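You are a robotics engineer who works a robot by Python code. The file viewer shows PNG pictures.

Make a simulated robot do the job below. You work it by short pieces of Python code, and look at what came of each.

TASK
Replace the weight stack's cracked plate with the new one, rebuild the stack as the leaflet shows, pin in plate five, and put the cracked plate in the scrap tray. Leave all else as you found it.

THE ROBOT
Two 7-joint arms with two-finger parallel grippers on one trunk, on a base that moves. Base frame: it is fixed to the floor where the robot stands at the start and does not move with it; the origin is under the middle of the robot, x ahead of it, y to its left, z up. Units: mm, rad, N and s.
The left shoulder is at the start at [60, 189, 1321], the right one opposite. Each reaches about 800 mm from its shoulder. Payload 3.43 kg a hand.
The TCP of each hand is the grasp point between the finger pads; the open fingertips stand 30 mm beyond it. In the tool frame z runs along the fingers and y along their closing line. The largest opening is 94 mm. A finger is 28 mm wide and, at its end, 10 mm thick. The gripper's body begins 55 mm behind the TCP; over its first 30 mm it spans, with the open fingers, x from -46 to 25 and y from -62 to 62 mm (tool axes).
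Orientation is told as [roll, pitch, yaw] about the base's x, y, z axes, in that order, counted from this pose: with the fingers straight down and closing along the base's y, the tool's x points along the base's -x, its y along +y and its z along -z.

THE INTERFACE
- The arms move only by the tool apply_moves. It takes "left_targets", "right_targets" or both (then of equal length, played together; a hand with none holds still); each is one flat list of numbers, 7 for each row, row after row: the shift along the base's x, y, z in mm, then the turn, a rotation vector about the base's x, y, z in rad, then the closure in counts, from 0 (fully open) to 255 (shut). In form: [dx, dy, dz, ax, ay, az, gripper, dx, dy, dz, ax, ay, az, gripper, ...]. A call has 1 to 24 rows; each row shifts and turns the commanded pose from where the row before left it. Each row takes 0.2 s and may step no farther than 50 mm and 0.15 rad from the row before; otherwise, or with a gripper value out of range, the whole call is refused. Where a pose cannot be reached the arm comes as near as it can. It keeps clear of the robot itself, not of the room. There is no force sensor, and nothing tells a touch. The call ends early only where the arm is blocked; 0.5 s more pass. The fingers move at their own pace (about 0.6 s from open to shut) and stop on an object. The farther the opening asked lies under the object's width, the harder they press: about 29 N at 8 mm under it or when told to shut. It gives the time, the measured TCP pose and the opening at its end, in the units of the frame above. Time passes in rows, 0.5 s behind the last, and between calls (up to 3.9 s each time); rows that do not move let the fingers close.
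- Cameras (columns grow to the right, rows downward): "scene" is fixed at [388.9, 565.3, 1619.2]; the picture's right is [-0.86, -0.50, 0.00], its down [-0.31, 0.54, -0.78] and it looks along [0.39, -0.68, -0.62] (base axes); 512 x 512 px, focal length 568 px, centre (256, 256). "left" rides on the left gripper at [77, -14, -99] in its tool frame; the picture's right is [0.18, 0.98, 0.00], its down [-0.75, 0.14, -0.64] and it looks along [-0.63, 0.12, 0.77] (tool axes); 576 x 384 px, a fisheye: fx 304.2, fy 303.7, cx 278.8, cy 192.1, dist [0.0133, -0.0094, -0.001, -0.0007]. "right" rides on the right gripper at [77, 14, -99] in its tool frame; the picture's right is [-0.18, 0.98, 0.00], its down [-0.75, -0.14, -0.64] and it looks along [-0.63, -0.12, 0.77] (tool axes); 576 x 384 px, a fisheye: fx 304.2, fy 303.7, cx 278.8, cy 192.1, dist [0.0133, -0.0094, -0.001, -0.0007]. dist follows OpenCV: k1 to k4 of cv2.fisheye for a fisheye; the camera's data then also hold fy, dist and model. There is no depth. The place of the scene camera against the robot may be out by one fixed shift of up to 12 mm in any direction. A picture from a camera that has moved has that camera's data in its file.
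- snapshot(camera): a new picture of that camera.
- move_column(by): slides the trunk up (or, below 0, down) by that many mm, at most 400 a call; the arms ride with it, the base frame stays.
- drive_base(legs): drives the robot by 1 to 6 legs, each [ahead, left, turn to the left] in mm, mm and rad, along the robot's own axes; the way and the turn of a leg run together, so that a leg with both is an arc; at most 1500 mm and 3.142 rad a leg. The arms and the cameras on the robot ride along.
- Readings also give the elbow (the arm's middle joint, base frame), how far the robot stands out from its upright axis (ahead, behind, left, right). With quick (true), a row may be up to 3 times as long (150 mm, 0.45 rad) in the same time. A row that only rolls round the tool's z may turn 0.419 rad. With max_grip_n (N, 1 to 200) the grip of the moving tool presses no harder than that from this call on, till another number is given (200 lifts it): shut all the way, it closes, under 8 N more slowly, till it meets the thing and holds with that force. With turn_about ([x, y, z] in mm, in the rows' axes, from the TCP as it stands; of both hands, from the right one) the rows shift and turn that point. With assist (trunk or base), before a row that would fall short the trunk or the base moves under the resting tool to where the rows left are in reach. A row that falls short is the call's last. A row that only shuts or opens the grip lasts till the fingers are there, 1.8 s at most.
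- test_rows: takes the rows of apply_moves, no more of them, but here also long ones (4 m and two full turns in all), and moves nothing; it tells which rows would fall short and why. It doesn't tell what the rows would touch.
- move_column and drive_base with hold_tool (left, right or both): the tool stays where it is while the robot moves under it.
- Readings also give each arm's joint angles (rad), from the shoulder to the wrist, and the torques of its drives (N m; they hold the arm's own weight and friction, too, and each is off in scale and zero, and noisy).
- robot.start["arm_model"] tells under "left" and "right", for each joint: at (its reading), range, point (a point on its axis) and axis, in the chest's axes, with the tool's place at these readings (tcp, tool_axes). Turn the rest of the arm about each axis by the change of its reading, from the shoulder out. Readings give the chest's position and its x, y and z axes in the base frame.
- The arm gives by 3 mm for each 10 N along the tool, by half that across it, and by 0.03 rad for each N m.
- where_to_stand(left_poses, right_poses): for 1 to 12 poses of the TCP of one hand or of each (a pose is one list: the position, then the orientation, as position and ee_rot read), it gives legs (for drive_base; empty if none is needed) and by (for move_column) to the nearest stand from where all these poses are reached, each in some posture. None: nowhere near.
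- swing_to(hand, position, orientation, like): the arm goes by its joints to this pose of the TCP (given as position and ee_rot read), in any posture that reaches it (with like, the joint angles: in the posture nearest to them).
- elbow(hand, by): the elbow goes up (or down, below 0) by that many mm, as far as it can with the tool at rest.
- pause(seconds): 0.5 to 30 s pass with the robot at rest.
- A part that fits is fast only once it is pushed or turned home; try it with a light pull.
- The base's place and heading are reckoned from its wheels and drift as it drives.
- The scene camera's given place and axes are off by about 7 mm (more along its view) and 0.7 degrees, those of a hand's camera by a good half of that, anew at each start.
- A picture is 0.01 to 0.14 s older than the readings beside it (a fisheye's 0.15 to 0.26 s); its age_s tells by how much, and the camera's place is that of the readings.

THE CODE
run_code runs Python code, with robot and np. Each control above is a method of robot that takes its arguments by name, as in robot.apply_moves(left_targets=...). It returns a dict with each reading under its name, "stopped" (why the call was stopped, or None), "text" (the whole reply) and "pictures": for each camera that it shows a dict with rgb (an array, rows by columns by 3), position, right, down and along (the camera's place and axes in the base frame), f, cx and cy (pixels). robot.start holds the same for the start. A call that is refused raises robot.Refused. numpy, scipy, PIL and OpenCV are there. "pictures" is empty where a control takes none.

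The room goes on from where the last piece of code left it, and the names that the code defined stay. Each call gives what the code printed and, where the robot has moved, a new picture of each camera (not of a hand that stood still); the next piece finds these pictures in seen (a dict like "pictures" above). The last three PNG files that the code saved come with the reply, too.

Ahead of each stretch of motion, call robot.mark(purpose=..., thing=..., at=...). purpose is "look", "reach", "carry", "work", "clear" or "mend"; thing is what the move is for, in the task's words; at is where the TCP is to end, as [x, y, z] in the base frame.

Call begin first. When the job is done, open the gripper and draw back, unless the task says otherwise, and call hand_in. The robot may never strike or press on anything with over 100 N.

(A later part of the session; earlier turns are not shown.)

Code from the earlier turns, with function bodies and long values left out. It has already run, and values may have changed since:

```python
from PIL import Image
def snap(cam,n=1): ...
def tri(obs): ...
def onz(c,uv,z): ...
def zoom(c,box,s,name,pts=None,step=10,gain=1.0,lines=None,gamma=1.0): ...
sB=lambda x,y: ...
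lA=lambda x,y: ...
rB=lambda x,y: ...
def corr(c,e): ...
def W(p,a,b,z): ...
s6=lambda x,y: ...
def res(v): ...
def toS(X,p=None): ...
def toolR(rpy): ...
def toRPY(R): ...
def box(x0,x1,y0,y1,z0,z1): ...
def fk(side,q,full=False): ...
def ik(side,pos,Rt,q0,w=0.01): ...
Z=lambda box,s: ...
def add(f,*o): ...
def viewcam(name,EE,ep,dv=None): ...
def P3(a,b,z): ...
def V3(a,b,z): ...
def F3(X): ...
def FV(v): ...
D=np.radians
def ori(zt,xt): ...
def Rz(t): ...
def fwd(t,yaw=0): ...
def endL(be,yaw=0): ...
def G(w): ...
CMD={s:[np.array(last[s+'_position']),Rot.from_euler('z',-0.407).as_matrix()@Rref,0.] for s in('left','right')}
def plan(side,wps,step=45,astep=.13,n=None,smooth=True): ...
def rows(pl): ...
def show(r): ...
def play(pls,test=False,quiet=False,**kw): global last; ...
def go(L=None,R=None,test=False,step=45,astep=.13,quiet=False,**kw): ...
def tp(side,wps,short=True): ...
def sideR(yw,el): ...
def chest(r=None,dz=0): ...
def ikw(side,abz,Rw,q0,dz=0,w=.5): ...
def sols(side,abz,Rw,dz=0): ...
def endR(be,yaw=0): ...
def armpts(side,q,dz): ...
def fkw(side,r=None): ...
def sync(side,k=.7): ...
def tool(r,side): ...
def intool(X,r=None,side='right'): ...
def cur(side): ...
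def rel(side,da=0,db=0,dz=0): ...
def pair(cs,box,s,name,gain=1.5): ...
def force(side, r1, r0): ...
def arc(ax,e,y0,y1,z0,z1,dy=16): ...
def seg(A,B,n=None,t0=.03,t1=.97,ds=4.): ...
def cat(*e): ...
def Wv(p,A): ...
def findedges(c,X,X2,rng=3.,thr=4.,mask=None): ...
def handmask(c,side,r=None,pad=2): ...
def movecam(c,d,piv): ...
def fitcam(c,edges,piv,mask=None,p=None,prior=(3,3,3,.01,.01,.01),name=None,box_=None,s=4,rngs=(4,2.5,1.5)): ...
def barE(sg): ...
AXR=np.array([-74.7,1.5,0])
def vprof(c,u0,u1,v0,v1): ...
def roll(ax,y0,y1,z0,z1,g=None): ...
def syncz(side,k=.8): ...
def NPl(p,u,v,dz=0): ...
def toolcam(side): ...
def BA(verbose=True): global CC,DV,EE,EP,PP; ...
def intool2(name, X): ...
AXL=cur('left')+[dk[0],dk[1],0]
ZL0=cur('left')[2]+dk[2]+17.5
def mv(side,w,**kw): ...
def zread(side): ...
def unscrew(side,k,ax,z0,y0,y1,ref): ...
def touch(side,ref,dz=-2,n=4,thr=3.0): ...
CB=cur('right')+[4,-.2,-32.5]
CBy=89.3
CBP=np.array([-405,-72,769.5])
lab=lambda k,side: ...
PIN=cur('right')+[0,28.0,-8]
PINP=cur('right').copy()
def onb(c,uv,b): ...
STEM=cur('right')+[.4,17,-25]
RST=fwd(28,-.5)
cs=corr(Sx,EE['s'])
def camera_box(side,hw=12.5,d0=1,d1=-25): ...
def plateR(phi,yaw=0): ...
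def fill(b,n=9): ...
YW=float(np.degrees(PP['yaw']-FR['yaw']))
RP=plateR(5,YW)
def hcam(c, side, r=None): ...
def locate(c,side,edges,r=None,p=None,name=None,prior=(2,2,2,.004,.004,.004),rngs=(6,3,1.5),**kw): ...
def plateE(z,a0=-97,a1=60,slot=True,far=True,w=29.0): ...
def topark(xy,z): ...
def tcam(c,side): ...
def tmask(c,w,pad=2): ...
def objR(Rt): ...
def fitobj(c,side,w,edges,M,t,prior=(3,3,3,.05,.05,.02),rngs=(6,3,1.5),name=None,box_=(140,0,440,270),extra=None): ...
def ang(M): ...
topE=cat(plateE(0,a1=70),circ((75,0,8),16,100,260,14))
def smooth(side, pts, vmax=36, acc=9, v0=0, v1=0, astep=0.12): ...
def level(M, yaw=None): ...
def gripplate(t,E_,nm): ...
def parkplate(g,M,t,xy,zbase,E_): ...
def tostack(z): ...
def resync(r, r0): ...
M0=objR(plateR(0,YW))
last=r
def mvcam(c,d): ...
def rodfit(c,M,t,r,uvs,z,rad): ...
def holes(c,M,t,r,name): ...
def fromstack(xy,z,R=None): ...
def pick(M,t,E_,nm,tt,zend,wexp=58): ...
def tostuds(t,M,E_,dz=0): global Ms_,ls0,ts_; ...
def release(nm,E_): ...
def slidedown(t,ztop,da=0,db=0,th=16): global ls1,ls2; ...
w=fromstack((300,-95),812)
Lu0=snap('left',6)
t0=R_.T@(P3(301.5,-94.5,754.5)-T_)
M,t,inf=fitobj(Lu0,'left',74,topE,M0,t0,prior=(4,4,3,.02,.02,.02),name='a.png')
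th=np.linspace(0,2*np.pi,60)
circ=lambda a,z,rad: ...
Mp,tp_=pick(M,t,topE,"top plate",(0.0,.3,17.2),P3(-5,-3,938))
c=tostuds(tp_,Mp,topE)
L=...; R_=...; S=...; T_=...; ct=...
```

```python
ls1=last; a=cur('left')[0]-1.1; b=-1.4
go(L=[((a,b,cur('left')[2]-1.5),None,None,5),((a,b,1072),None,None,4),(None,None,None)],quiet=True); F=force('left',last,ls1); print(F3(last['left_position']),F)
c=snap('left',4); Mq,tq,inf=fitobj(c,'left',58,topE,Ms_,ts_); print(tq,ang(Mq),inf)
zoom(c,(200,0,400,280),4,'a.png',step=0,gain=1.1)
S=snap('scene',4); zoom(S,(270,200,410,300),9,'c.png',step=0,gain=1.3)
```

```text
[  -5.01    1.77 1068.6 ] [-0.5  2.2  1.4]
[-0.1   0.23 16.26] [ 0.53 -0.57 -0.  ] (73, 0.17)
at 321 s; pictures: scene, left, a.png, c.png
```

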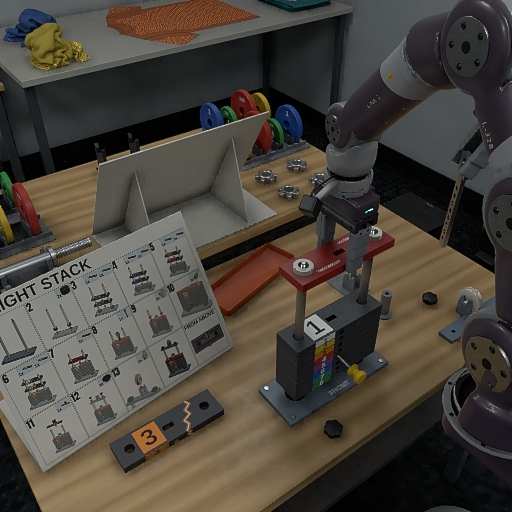

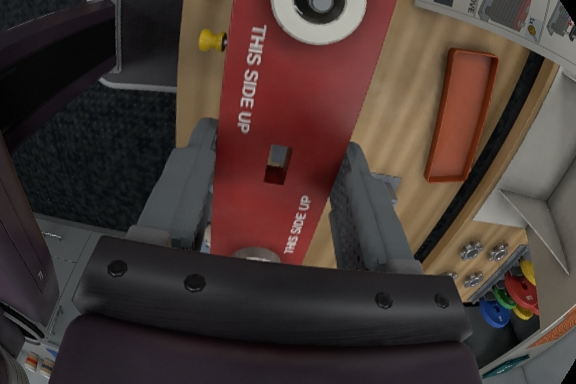

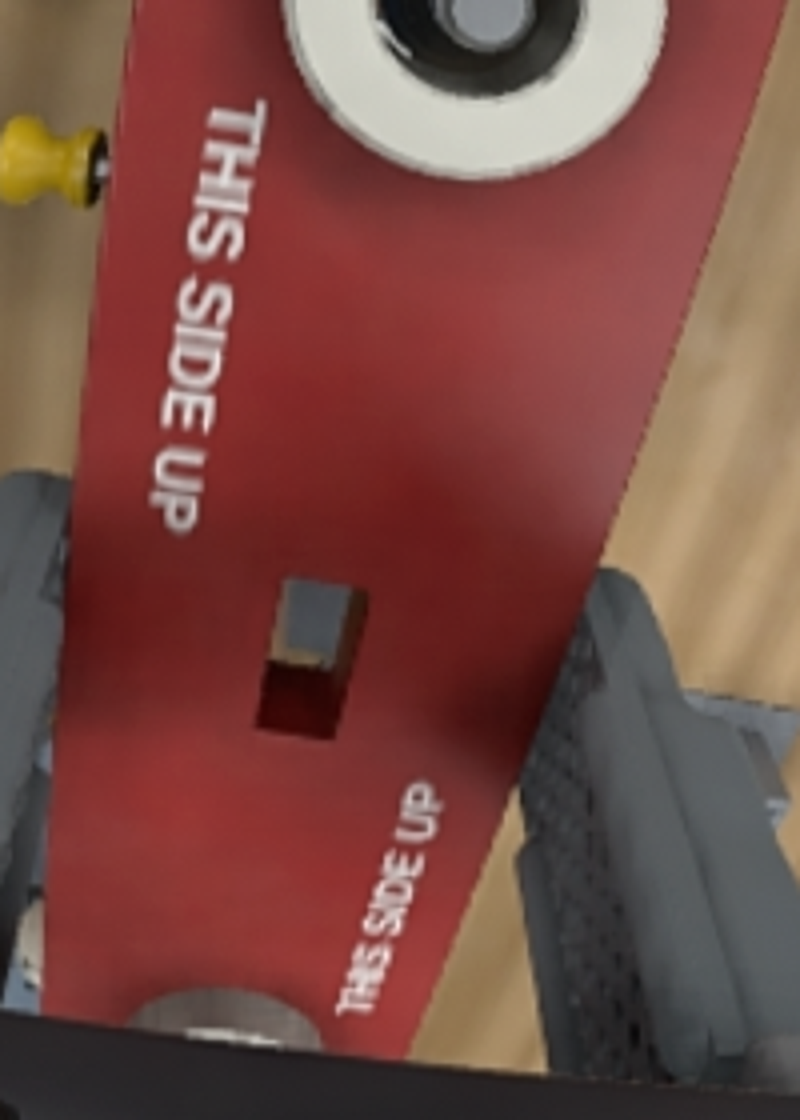

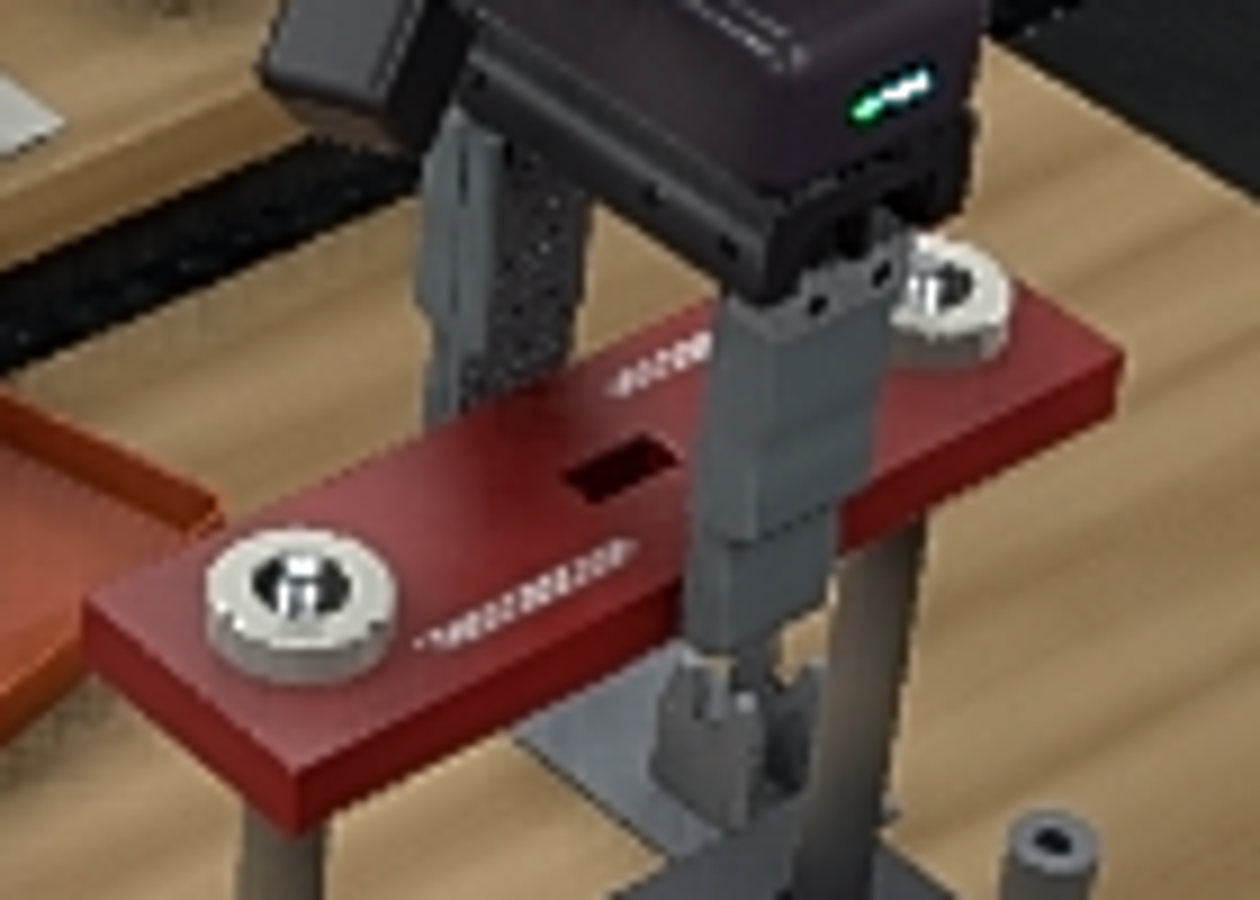

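```python
ls1=last; RQ=plateR(4.7,YW)
go(L=smooth('left',[((a+.2,b-.2,1030),None),((a+.4,-3.4,998),RQ)],vmax=16,acc=8)+[(None,None,None)],quiet=True); F=force('left',last,ls1); print(F3(last['left_position']),F); show(last)
c=snap('left',4); Mq,tq,inf=fitobj(c,'left',58,topE,Mq,tq); print(tq,ang(Mq),inf)
zoom(c,(200,0,400,280),4,'a.png',step=0,gain=1.1)
S=snap('scene',4); zoom(S,(260,220,400,340),9,'c.png',step=0,gain=1.3)
```

```text
[ -1.99  -0.55 996.6 ] [ 0.1 -1.9  0.2]
left at [ -2.   -0.6 996.6] err [ 2.4  2.8 -1.4] rot err deg [ 0.06 -0.17 -0.05] w 57.7 q [-0.201, 0.265, 0.407, 1.979, -0.03, 0.408, -1.361] tq [0.33, -14.46, -11.59, -6.04, 0.08, -0.14, 0.03] elbow [  25. -178. 1422.]
right at [-302.3   -9.1 1134.8] err [-2.7 -1.3 -0.8] rot err deg [-0.09 -0.04 -0.18] w 39.5 q [0.237, 0.117, -0.08, 2.313, -2.428, -0.728, 1.424] tq [0.05, -7.65, -7.2, -6.03, 0.58, 0.0, 0.05] elbow [-333. -278. 1480.]
t 323.0 stopped None chest [-130.6 -397.  1167.1]
[-1.18  0.32 17.86] [ 0.31 -1.38  0.05] (68, 0.23)
at 323 s; pictures: scene, left, a.png, c.png
```

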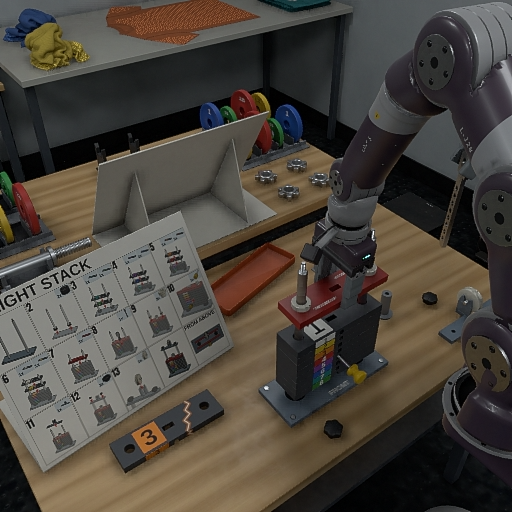

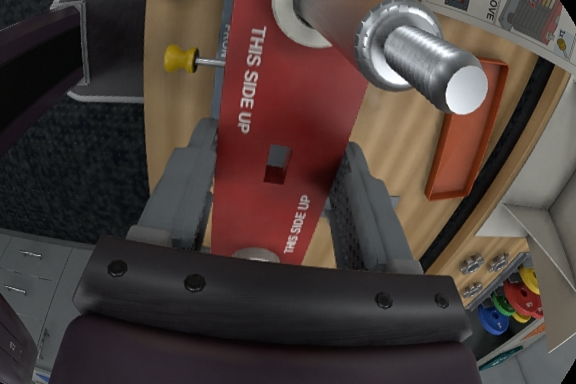

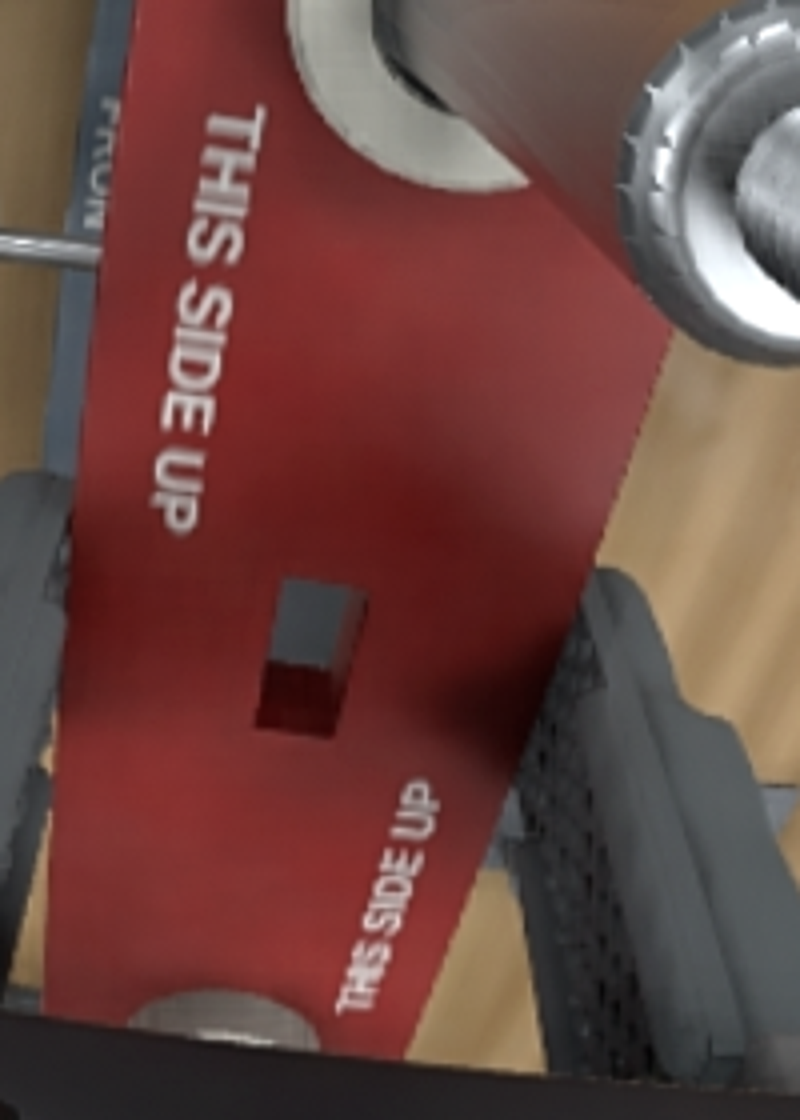

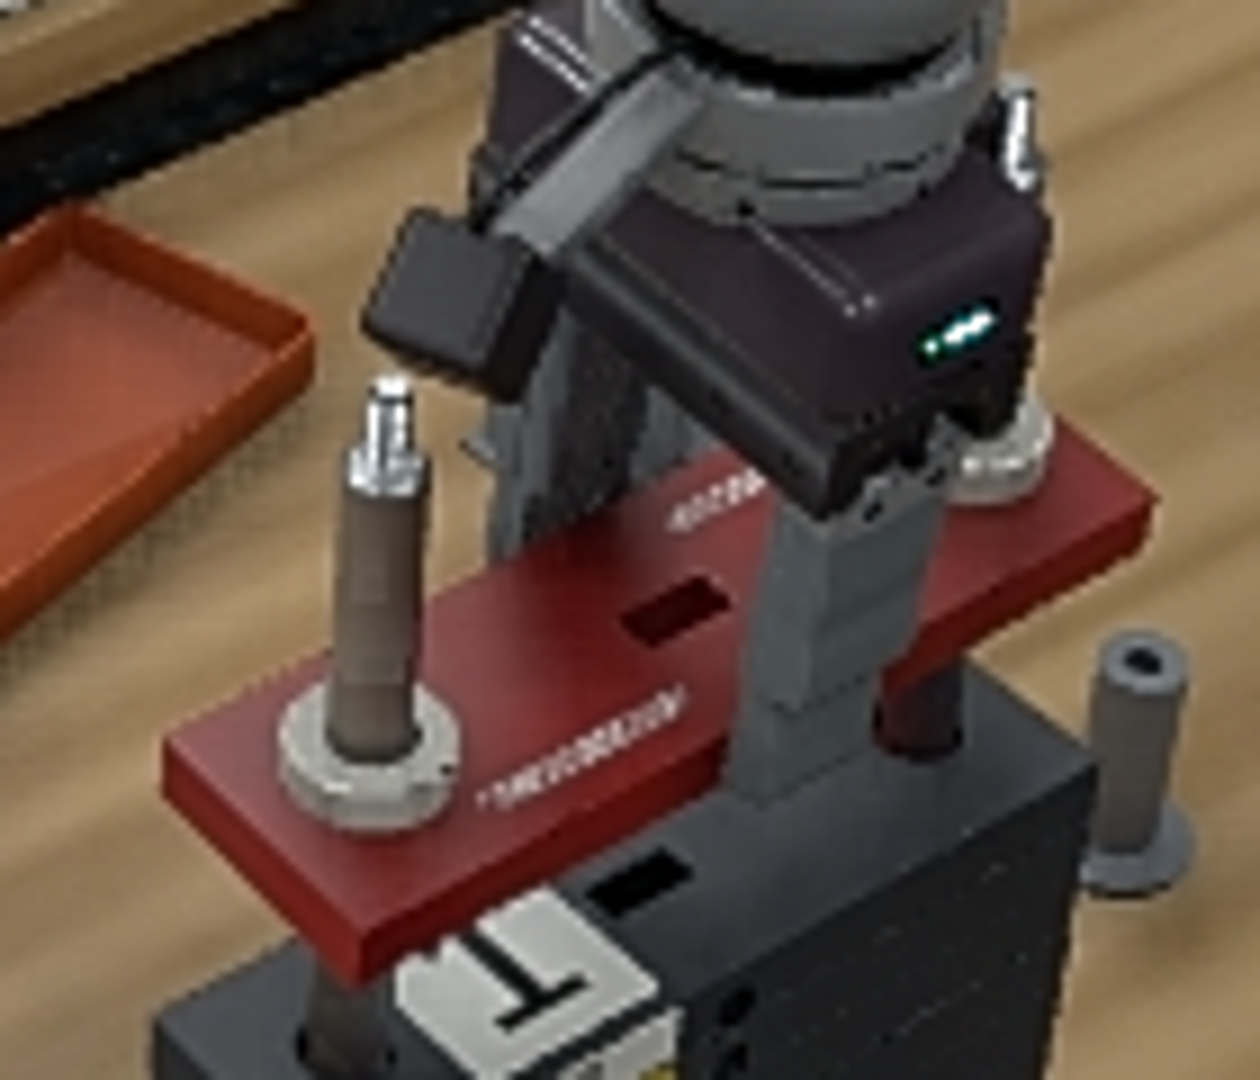

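```python
go(L=smooth('left',[((a+.4,-3.9,947),RP)],vmax=16,acc=8),quiet=True); ls2=last; print(F3(last['left_position']),force('left',last,ls1))
go(L=[((a+.4,-3.9,938.2),None,None,4.5)],quiet=True); F=force('left',last,ls2); print(F3(last['left_position']),F)
c=snap('left',4); Mq,tq,inf=fitobj(c,'left',58,topE,Ms_,ts_); T_,R_=tool(last,'left'); print(tq,ang(Mq),inf,F3(T_+R_@tq))
S=snap('scene',4); zoom(S,(260,240,400,380),8,'c.png',step=0,gain=1.3)
```

```text
[ -3.8   0.8 944.6] [-0.8  2.2  1.6]
[ -3.59  -0.94 941.3 ] [ 4.1 -3.1 15.9]
[-0.68  0.38 19.3 ] [ 0.53 -3.16 -0.23] (64, 0.21) [ -4.39   0.95 922.09]
at 326 s; pictures: scene, left, c.png
```

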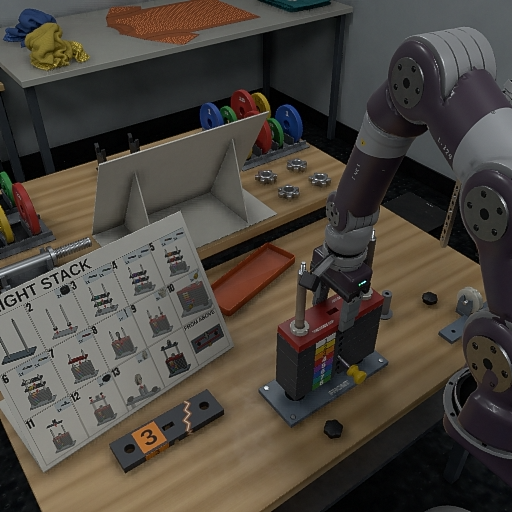

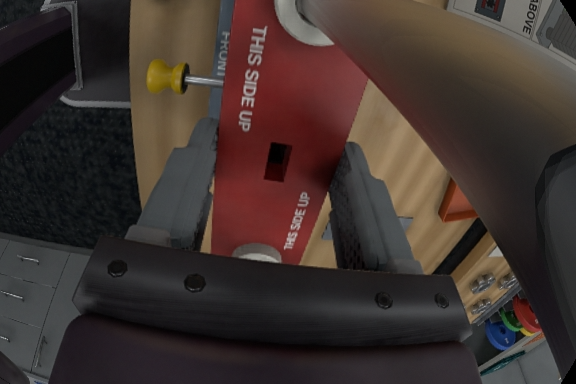

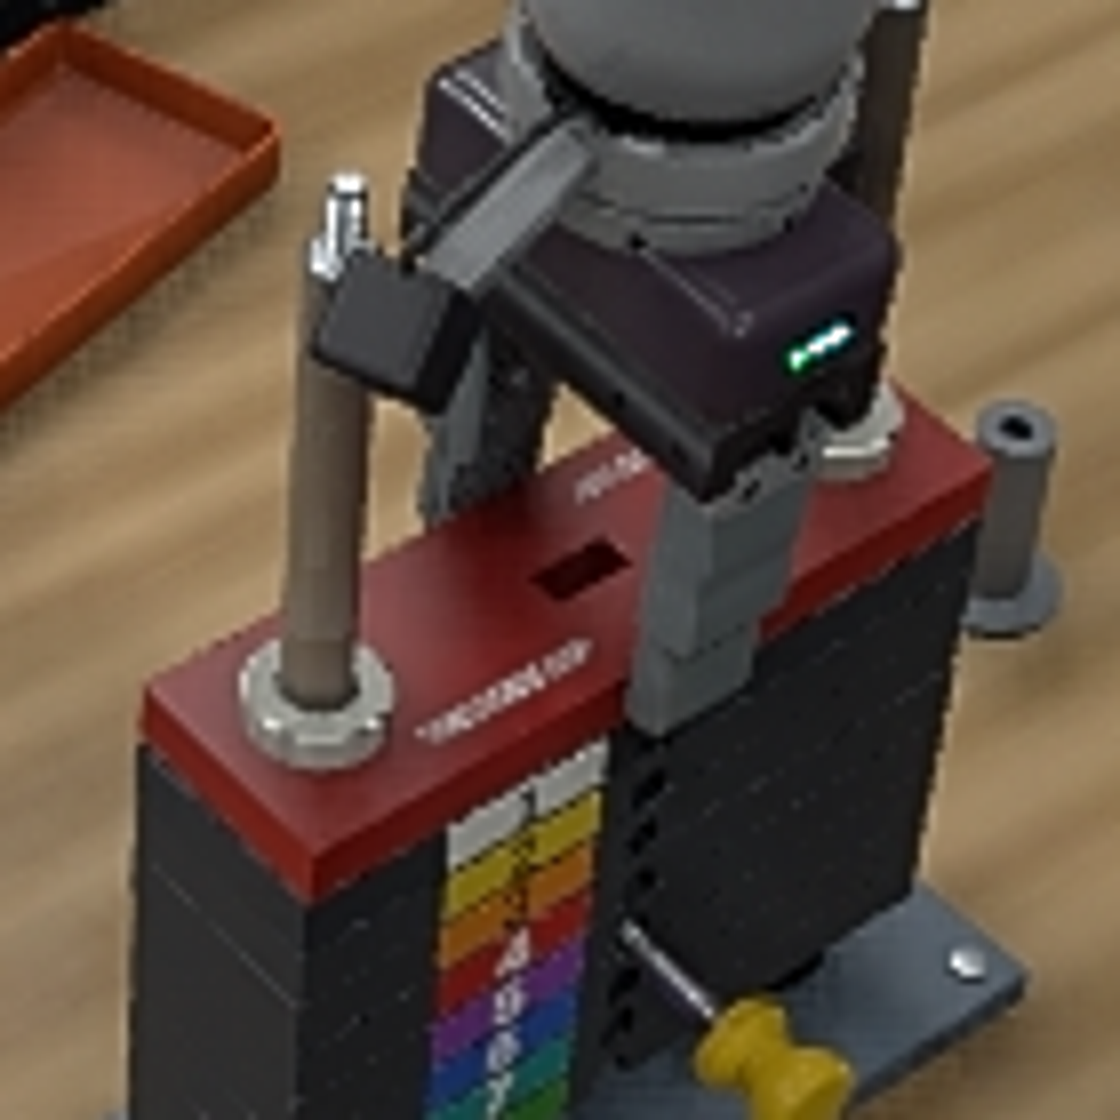

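```python
release("top plate",topE)
for k in ['rs0','rs1','rs2','r6r']:
    r=globals()[k]; print(k,F3(r['left_position']).round(0),r['left_ee_rot'],r['left_joint angles'],'R',F3(r['right_position']).round(1),r['right_ee_rot'],r['right_grip_width'],r['right_joint angles'],F3(r['chest position']).round(0))
print(STEM,PIN,PINP,CB,CBP,CBy,AXR,AXL,ZL0)
ims=[]
for n in ['Rs0','Rs1','Rs2']:
    zoom(globals()[n],(170,0,400,260),2.6,'a.png',step=0,gain=1.3); ims.append(Image.open('a.png').copy())
im=Image.new('RGB',(598*3,676))
for i,x in enumerate(ims): im.paste(x,(598*i,0))
im.save('a.png')
zoom(cs,(0,0,512,512),2,'b.png',step=0)
```

```text
seated [-0.83  2.7  16.46] [ 0.1  -5.26 -0.17] (85, 0.18) [ -4.62   2.84 921.54]
rs0 [ 216.  -41. 1088.] [-0.004, -0.003, -1.374] [0.469, 0.799, -0.264, 2.313, 0.007, 0.293, -1.442] R [  0.5  -5.2 958.5] [-0.008, -0.483, -0.419] 39.3 [-0.923, 1.096, 0.19, 1.639, 1.37, -0.396, -0.476] [-128. -396. 1314.]
rs1 [ 216.  -41. 1088.] [-0.004, -0.003, -1.374] [0.469, 0.799, -0.264, 2.314, 0.007, 0.293, -1.442] R [  -1.8   -4.6 1099.3] [0.001, -0.486, -0.42] 39.3 [-0.923, 0.791, -0.007, 1.932, 1.857, -0.405, -1.004] [-128. -396. 1314.]
rs2 [ 215.  -41. 1089.] [-0.002, -0.003, -1.374] [0.471, 0.798, -0.265, 2.313, 0.009, 0.297, -1.445] R [-301.4   -9.6 1134.9] [-0.001, -0.488, 0.544] 39.5 [0.239, 0.428, 0.15, 2.337, -1.632, -0.452, 0.494] [-130. -396. 1312.]
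r6r [ 215.  -41. 1088.] [-0.004, -0.003, -1.374] [0.469, 0.799, -0.264, 2.314, 0.007, 0.293, -1.442] R [ -2.1 -21.4 982.9] [-0.003, -0.483, -0.41] 52.4 [-0.958, 1.0, 0.213, 1.728, 1.351, -0.405, -0.429] [-128. -396. 1314.]
[  0.4  -5.  959. ] [  0. -52. 850.] [  0.  -87.5 845. ] [ -34.     1.8 1079.5] [-405.   -72.   769.5] 89.3 [-74.7   1.5   0. ] [  72.96    2.14 1116.  ] 1090.9640137151707
at 326 s; pictures: scene, left, a.png, b.png
```

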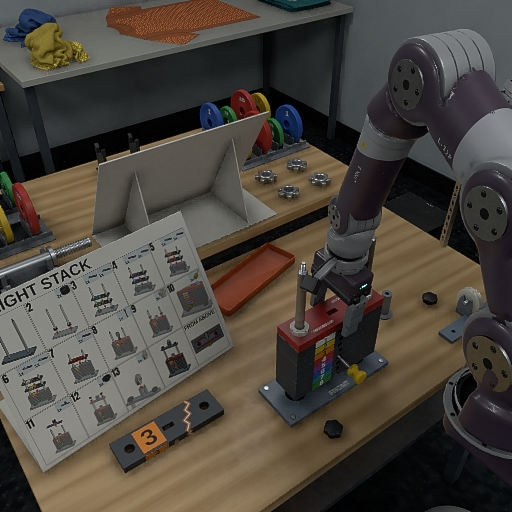

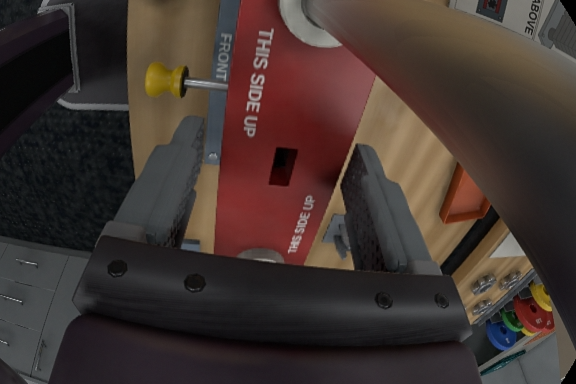

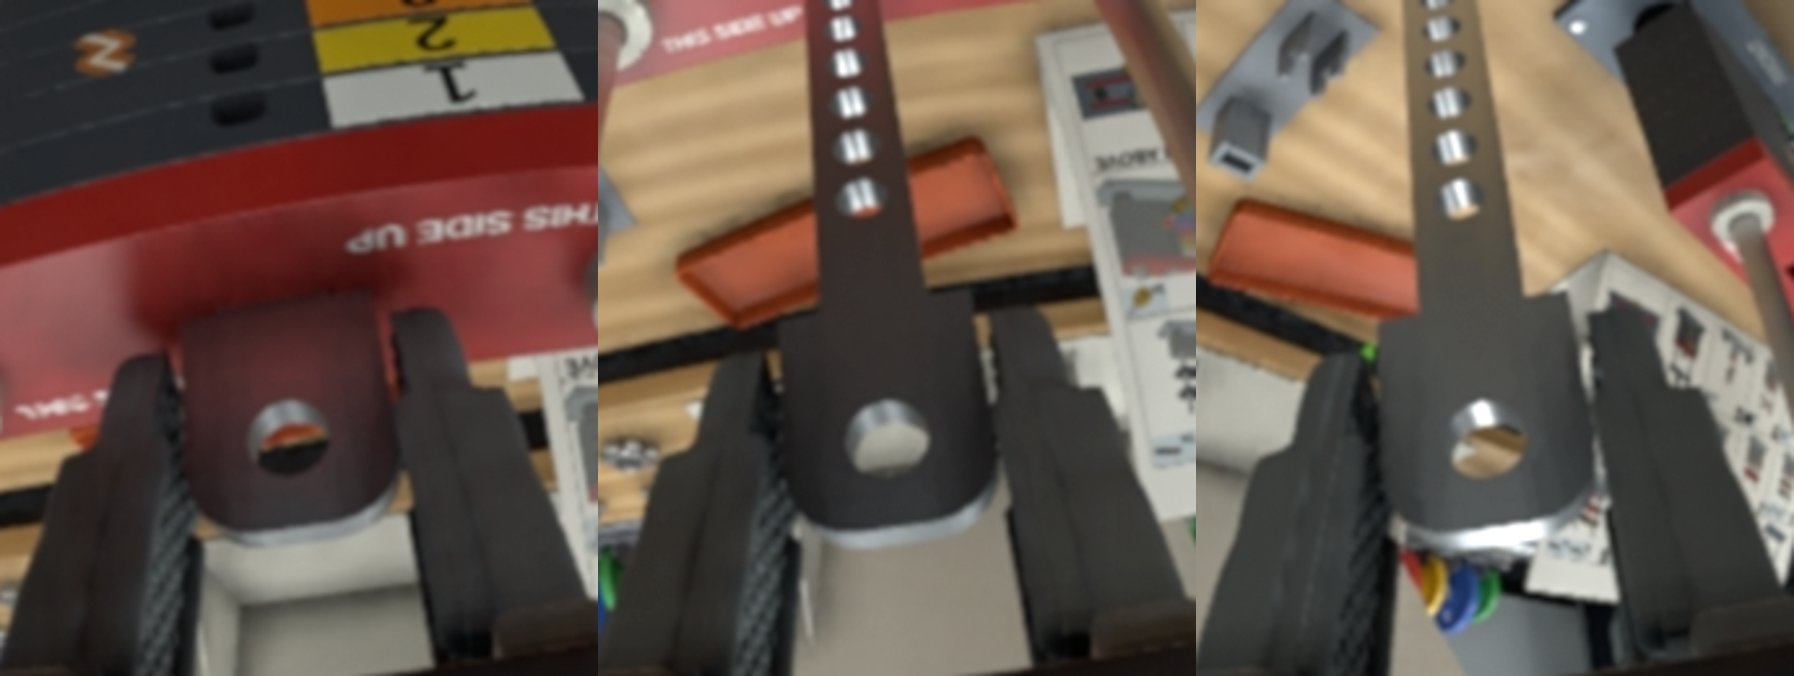

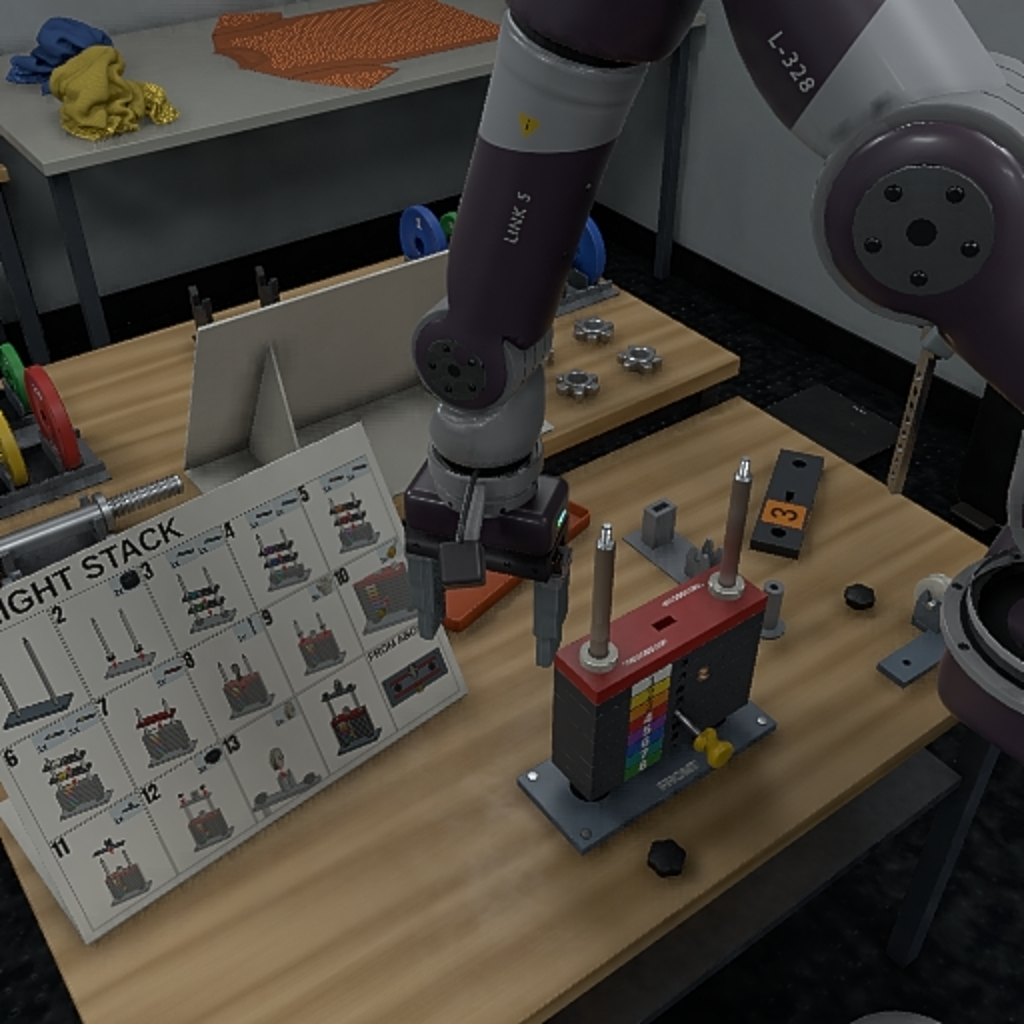

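```python
r0_=last
r=robot.move_column(by=150,hold_tool='right'); last=r; print(r['stopped'])
dz=r['chest position'][2]-r0_['chest position'][2]; print(dz)
CMD['left'][0]=CMD['left'][0]+np.array([0,0,150.]); show(r)
```

```text
None
144.4000000000001
left at [  -5.    -1.3 1085.7] err [-0.5  2.6 -2.5] rot err deg [-0.1  -0.06 -0.05] w 73.2 q [-0.204, 0.48, 0.307, 2.053, -0.075, 0.213, -1.312] tq [-0.45, -11.36, -7.68, -2.29, 0.01, -0.06, 0.01] elbow [  18. -136. 1540.]
right at [-301.4   -8.3 1134.4] err [-1.8 -0.5 -1.2] rot err deg [-0.09 -0.04 -0.18] w 39.8 q [0.237, 0.414, 0.161, 2.33, -1.651, -0.452, 0.518] tq [0.5, -11.53, -7.59, -2.78, 0.16, -0.57, 0.05] elbow [-357. -162. 1570.]
t 329.3 stopped None chest [-130.  -394.6 1311. ]
at 329 s; pictures: scene, left
```

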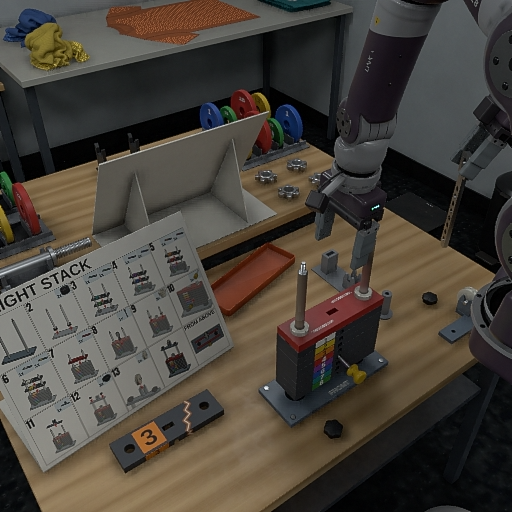

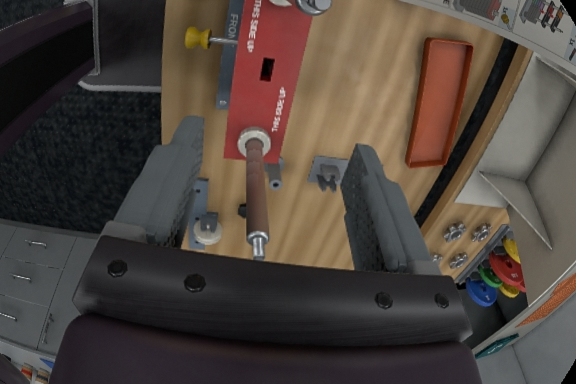

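```python
Lv0=snap('left',8); lv0=last; Sv0=snap('scene',8); Rv0=snap('right',6)
zoom(Lv0,(245,45,290,95),16,'a.png',step=5,gain=3,gamma=.6)
zoom(Sv0,(425,160,485,255),10,'b.png',step=10,gain=1.6)
T_,R_=tool(last,'left'); Mv,tv,inf=fitobj(Lv0,'left',73,topE,objR(RP),R_.T@(P3(-4,2,921.5)-T_),prior=(3,3,3,.01,.01,.01),name='c.png'); print(tv,ang(Mv),inf,F3(T_+R_@tv))
```

```text
[ -1.    -9.98 165.03] [-0.05 -5.02 -0.25] (106, 0.16) [ -6.15   3.41 920.43]
at 329 s; pictures: a.png, b.png, c.png
```

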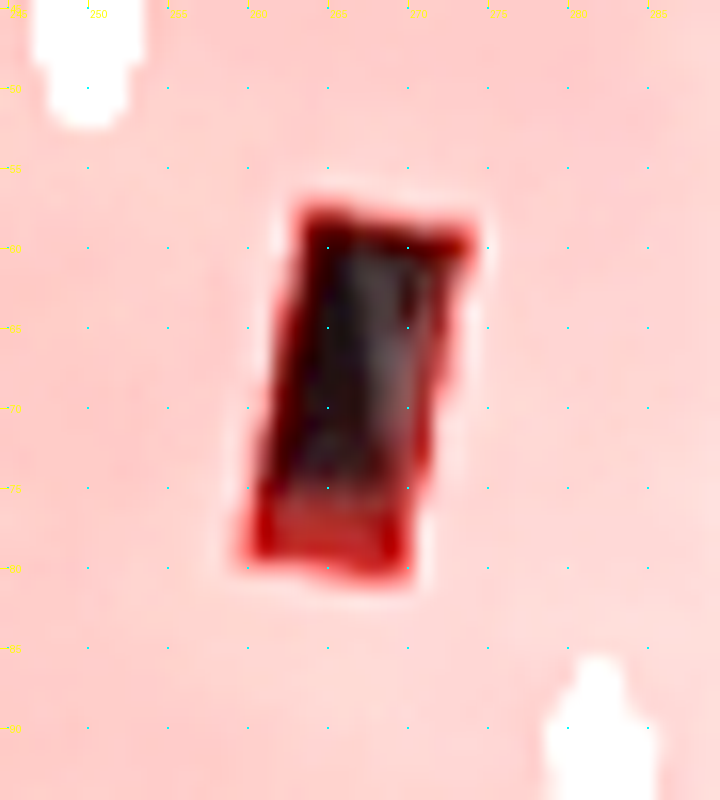

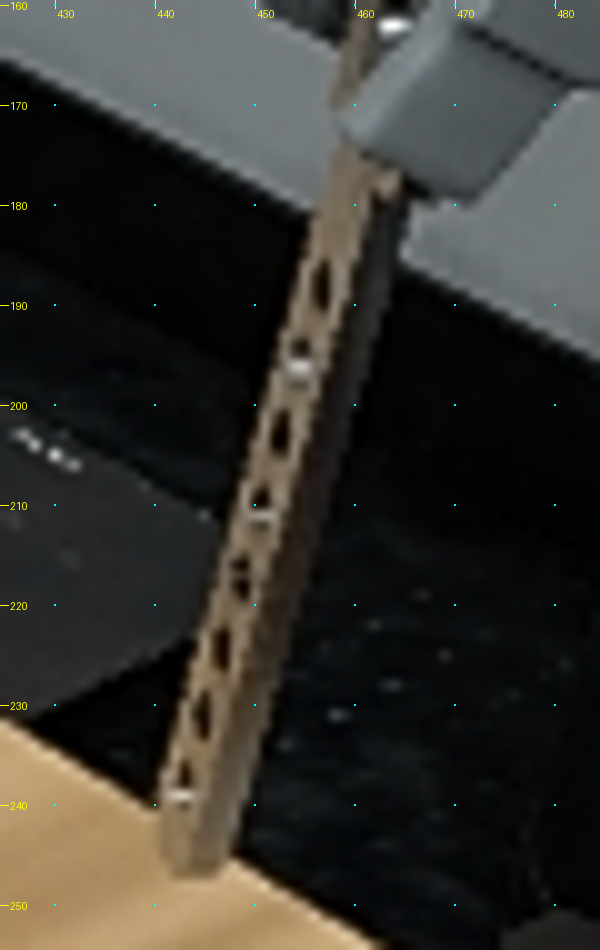

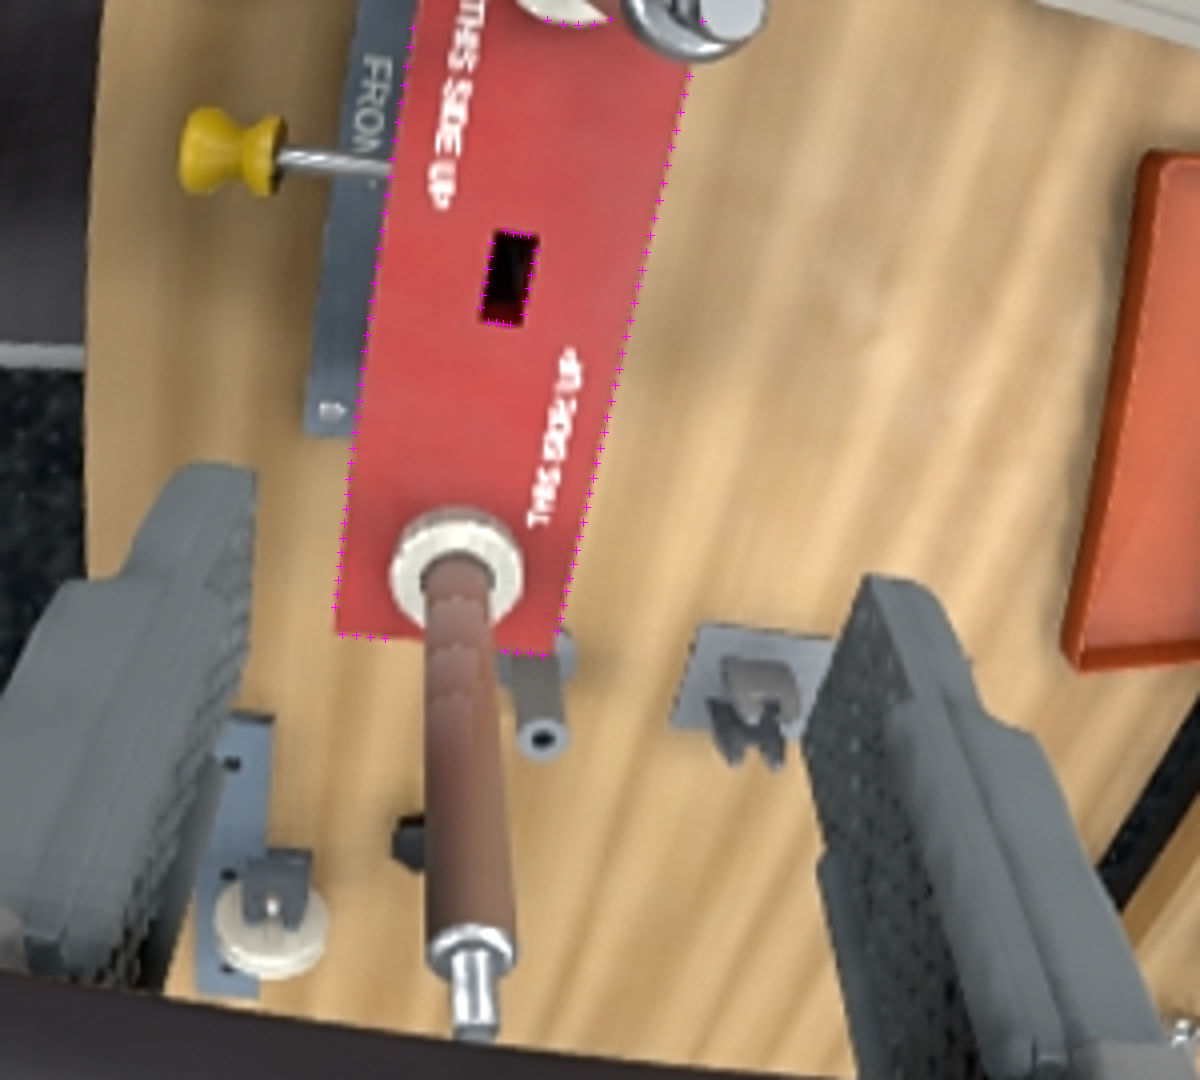

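```python
RW=Rz(15)@ori((-np.sin(D(15)),0,-np.cos(D(15))),(np.cos(D(15)),0,-np.sin(D(15))))
c0=cur('left')
wl=smooth('left',[((c0[0],c0[1]-3,1122),None,20),((165,-42,1122),plateR(0,12),70),((172,-45,1020),RW)],vmax=44,acc=16)
wr=smooth('right',[((-150,-48,1135),fwd(28,25),70),((-8,-45,1132),RST,40),((-2.5,-4.4,1125),RST)],vmax=32,acc=9)
print(len(wl),len(wr))
wr2=[(None,None,None)]*3+wr+[(None,None,None)]
wl2=wl+[(None,None,None)]*(len(wr2)-len(wl))
for i,(x,y) in enumerate(zip(wl2,wr2)): print(i,None if x[0] is None else np.round(x[0]),None if y[0] is None else np.round(y[0]))
go(L=wl2,R=wr2,test=True,astep=.15)
```

```text
10 15
0 [  -4.   -5. 1097.] None
1 [   1.   -8. 1119.] None
2 [  38.  -16. 1122.] None
3 [  81.  -25. 1122.] [-295.   -9. 1136.]
4 [ 123.  -33. 1122.] [-282.  -12. 1136.]
5 [ 158.  -41. 1104.] [-261.  -18. 1135.]
6 [ 169.  -44. 1070.] [-233.  -26. 1135.]
7 [ 170.  -44. 1043.] [-203.  -34. 1135.]
8 [ 172.  -45. 1026.] [-173.  -40. 1135.]
9 [ 172.  -45. 1020.] [-142.  -44. 1135.]
10 None [-111.  -46. 1134.]
11 None [ -80.  -47. 1134.]
12 None [ -49.  -46. 1133.]
13 None [ -22.  -45. 1132.]
14 None [  -7.  -32. 1130.]
15 None [  -4.  -17. 1127.]
16 None [  -3.   -8. 1126.]
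17 None [  -2.   -4. 1125.]
18 None None
left 19 every row is in reach
right 19 right hand would fall short: row 14, 15, 16, 17 (row 14: the arm would meet the other arm; short by 14.0 mm and 0.052 rad; the last pose is in reach with the trunk moved by -450.0 mm; with assist the robot looks for a place from which the rows are in reach)
at 329 s; pictures: scene
```

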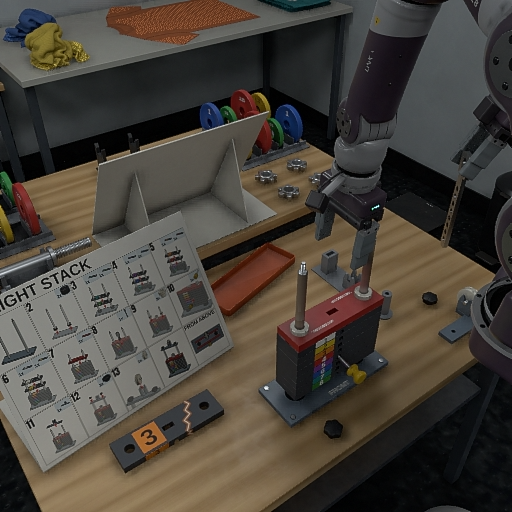

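```python
pl={'left':plan('left',wl2,45,.15),'right':plan('right',wr2,45,.15)}
tx=robot.test_rows(**{s+'_targets':[float(x) for r in rows(pl[s]) for x in r] for s in pl})['text']; print(tx)
if 'fall short' not in tx:
    robot.mark(purpose="carry",thing="stem",at=list(P3(-2.5,-4.4,959)))
    go(L=wl2,R=wr2,astep=.15)
```

```text
every row is in reach
left at [ 173.9  -44.5 1017.3] err [ 1.9  0.5 -2.7] rot err deg [ 0.01 -0.19  0.2 ] w 73.2 q [0.517, 0.557, 0.6, 1.808, 0.819, 0.351, -2.632] tq [-0.64, -11.92, -7.22, -1.91, 0.18, 0.14, -0.02] elbow [ 183. -129. 1477.]
right at [  -1.    -5.6 1123.9] err [ 1.5 -1.2 -1.1] rot err deg [-0.13 -0.1  -0.02] w 39.9 q [-0.929, 0.742, -0.061, 1.974, 1.984, -0.433, -1.134] tq [0.43, -15.73, -9.44, -4.64, -0.26, -0.22, 0.03] elbow [-129. -198. 1531.]
t 334.0 stopped None chest [-127.3 -396.6 1309.3]
at 334 s; pictures: scene, right, left
```

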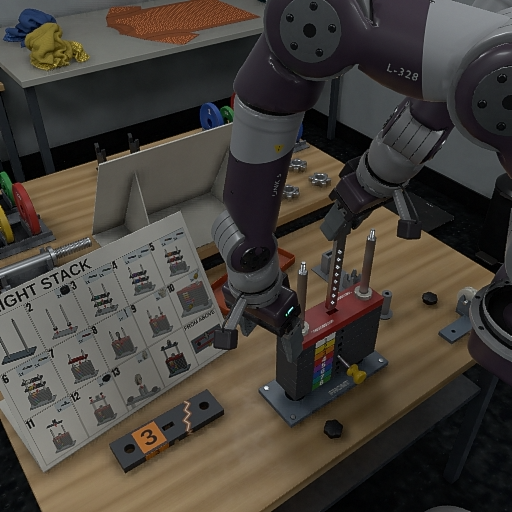

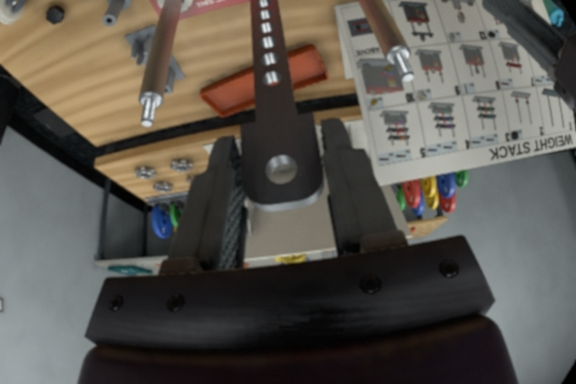

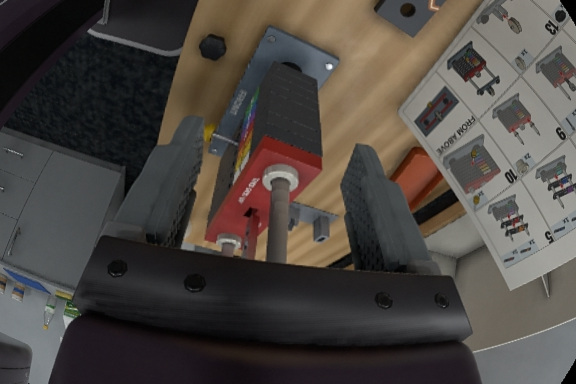

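```python
Lw0=snap('left',8); Sw0=snap('scene',10); Rw0=snap('right',6); lw0=last
zoom(Lw0,(225,195,285,262),15,'a.png',step=5,gain=1.8,gamma=.8)
zoom(Sw0,(315,275,355,325),20,'b.png',step=5,gain=1.8,gamma=.8)
ims=[]
for n in ['Rs1','Rw0']:
    zoom(globals()[n],(170,0,400,230),3.6,'c.png',step=10,gain=1.3); ims.append(Image.open('c.png').copy())
im=Image.new('RGB',(828*2,828))
for i,x in enumerate(ims): im.paste(x,(828*i,0))
im.save('c.png')
```

```text
at 334 s; pictures: a.png, b.png, c.png
```

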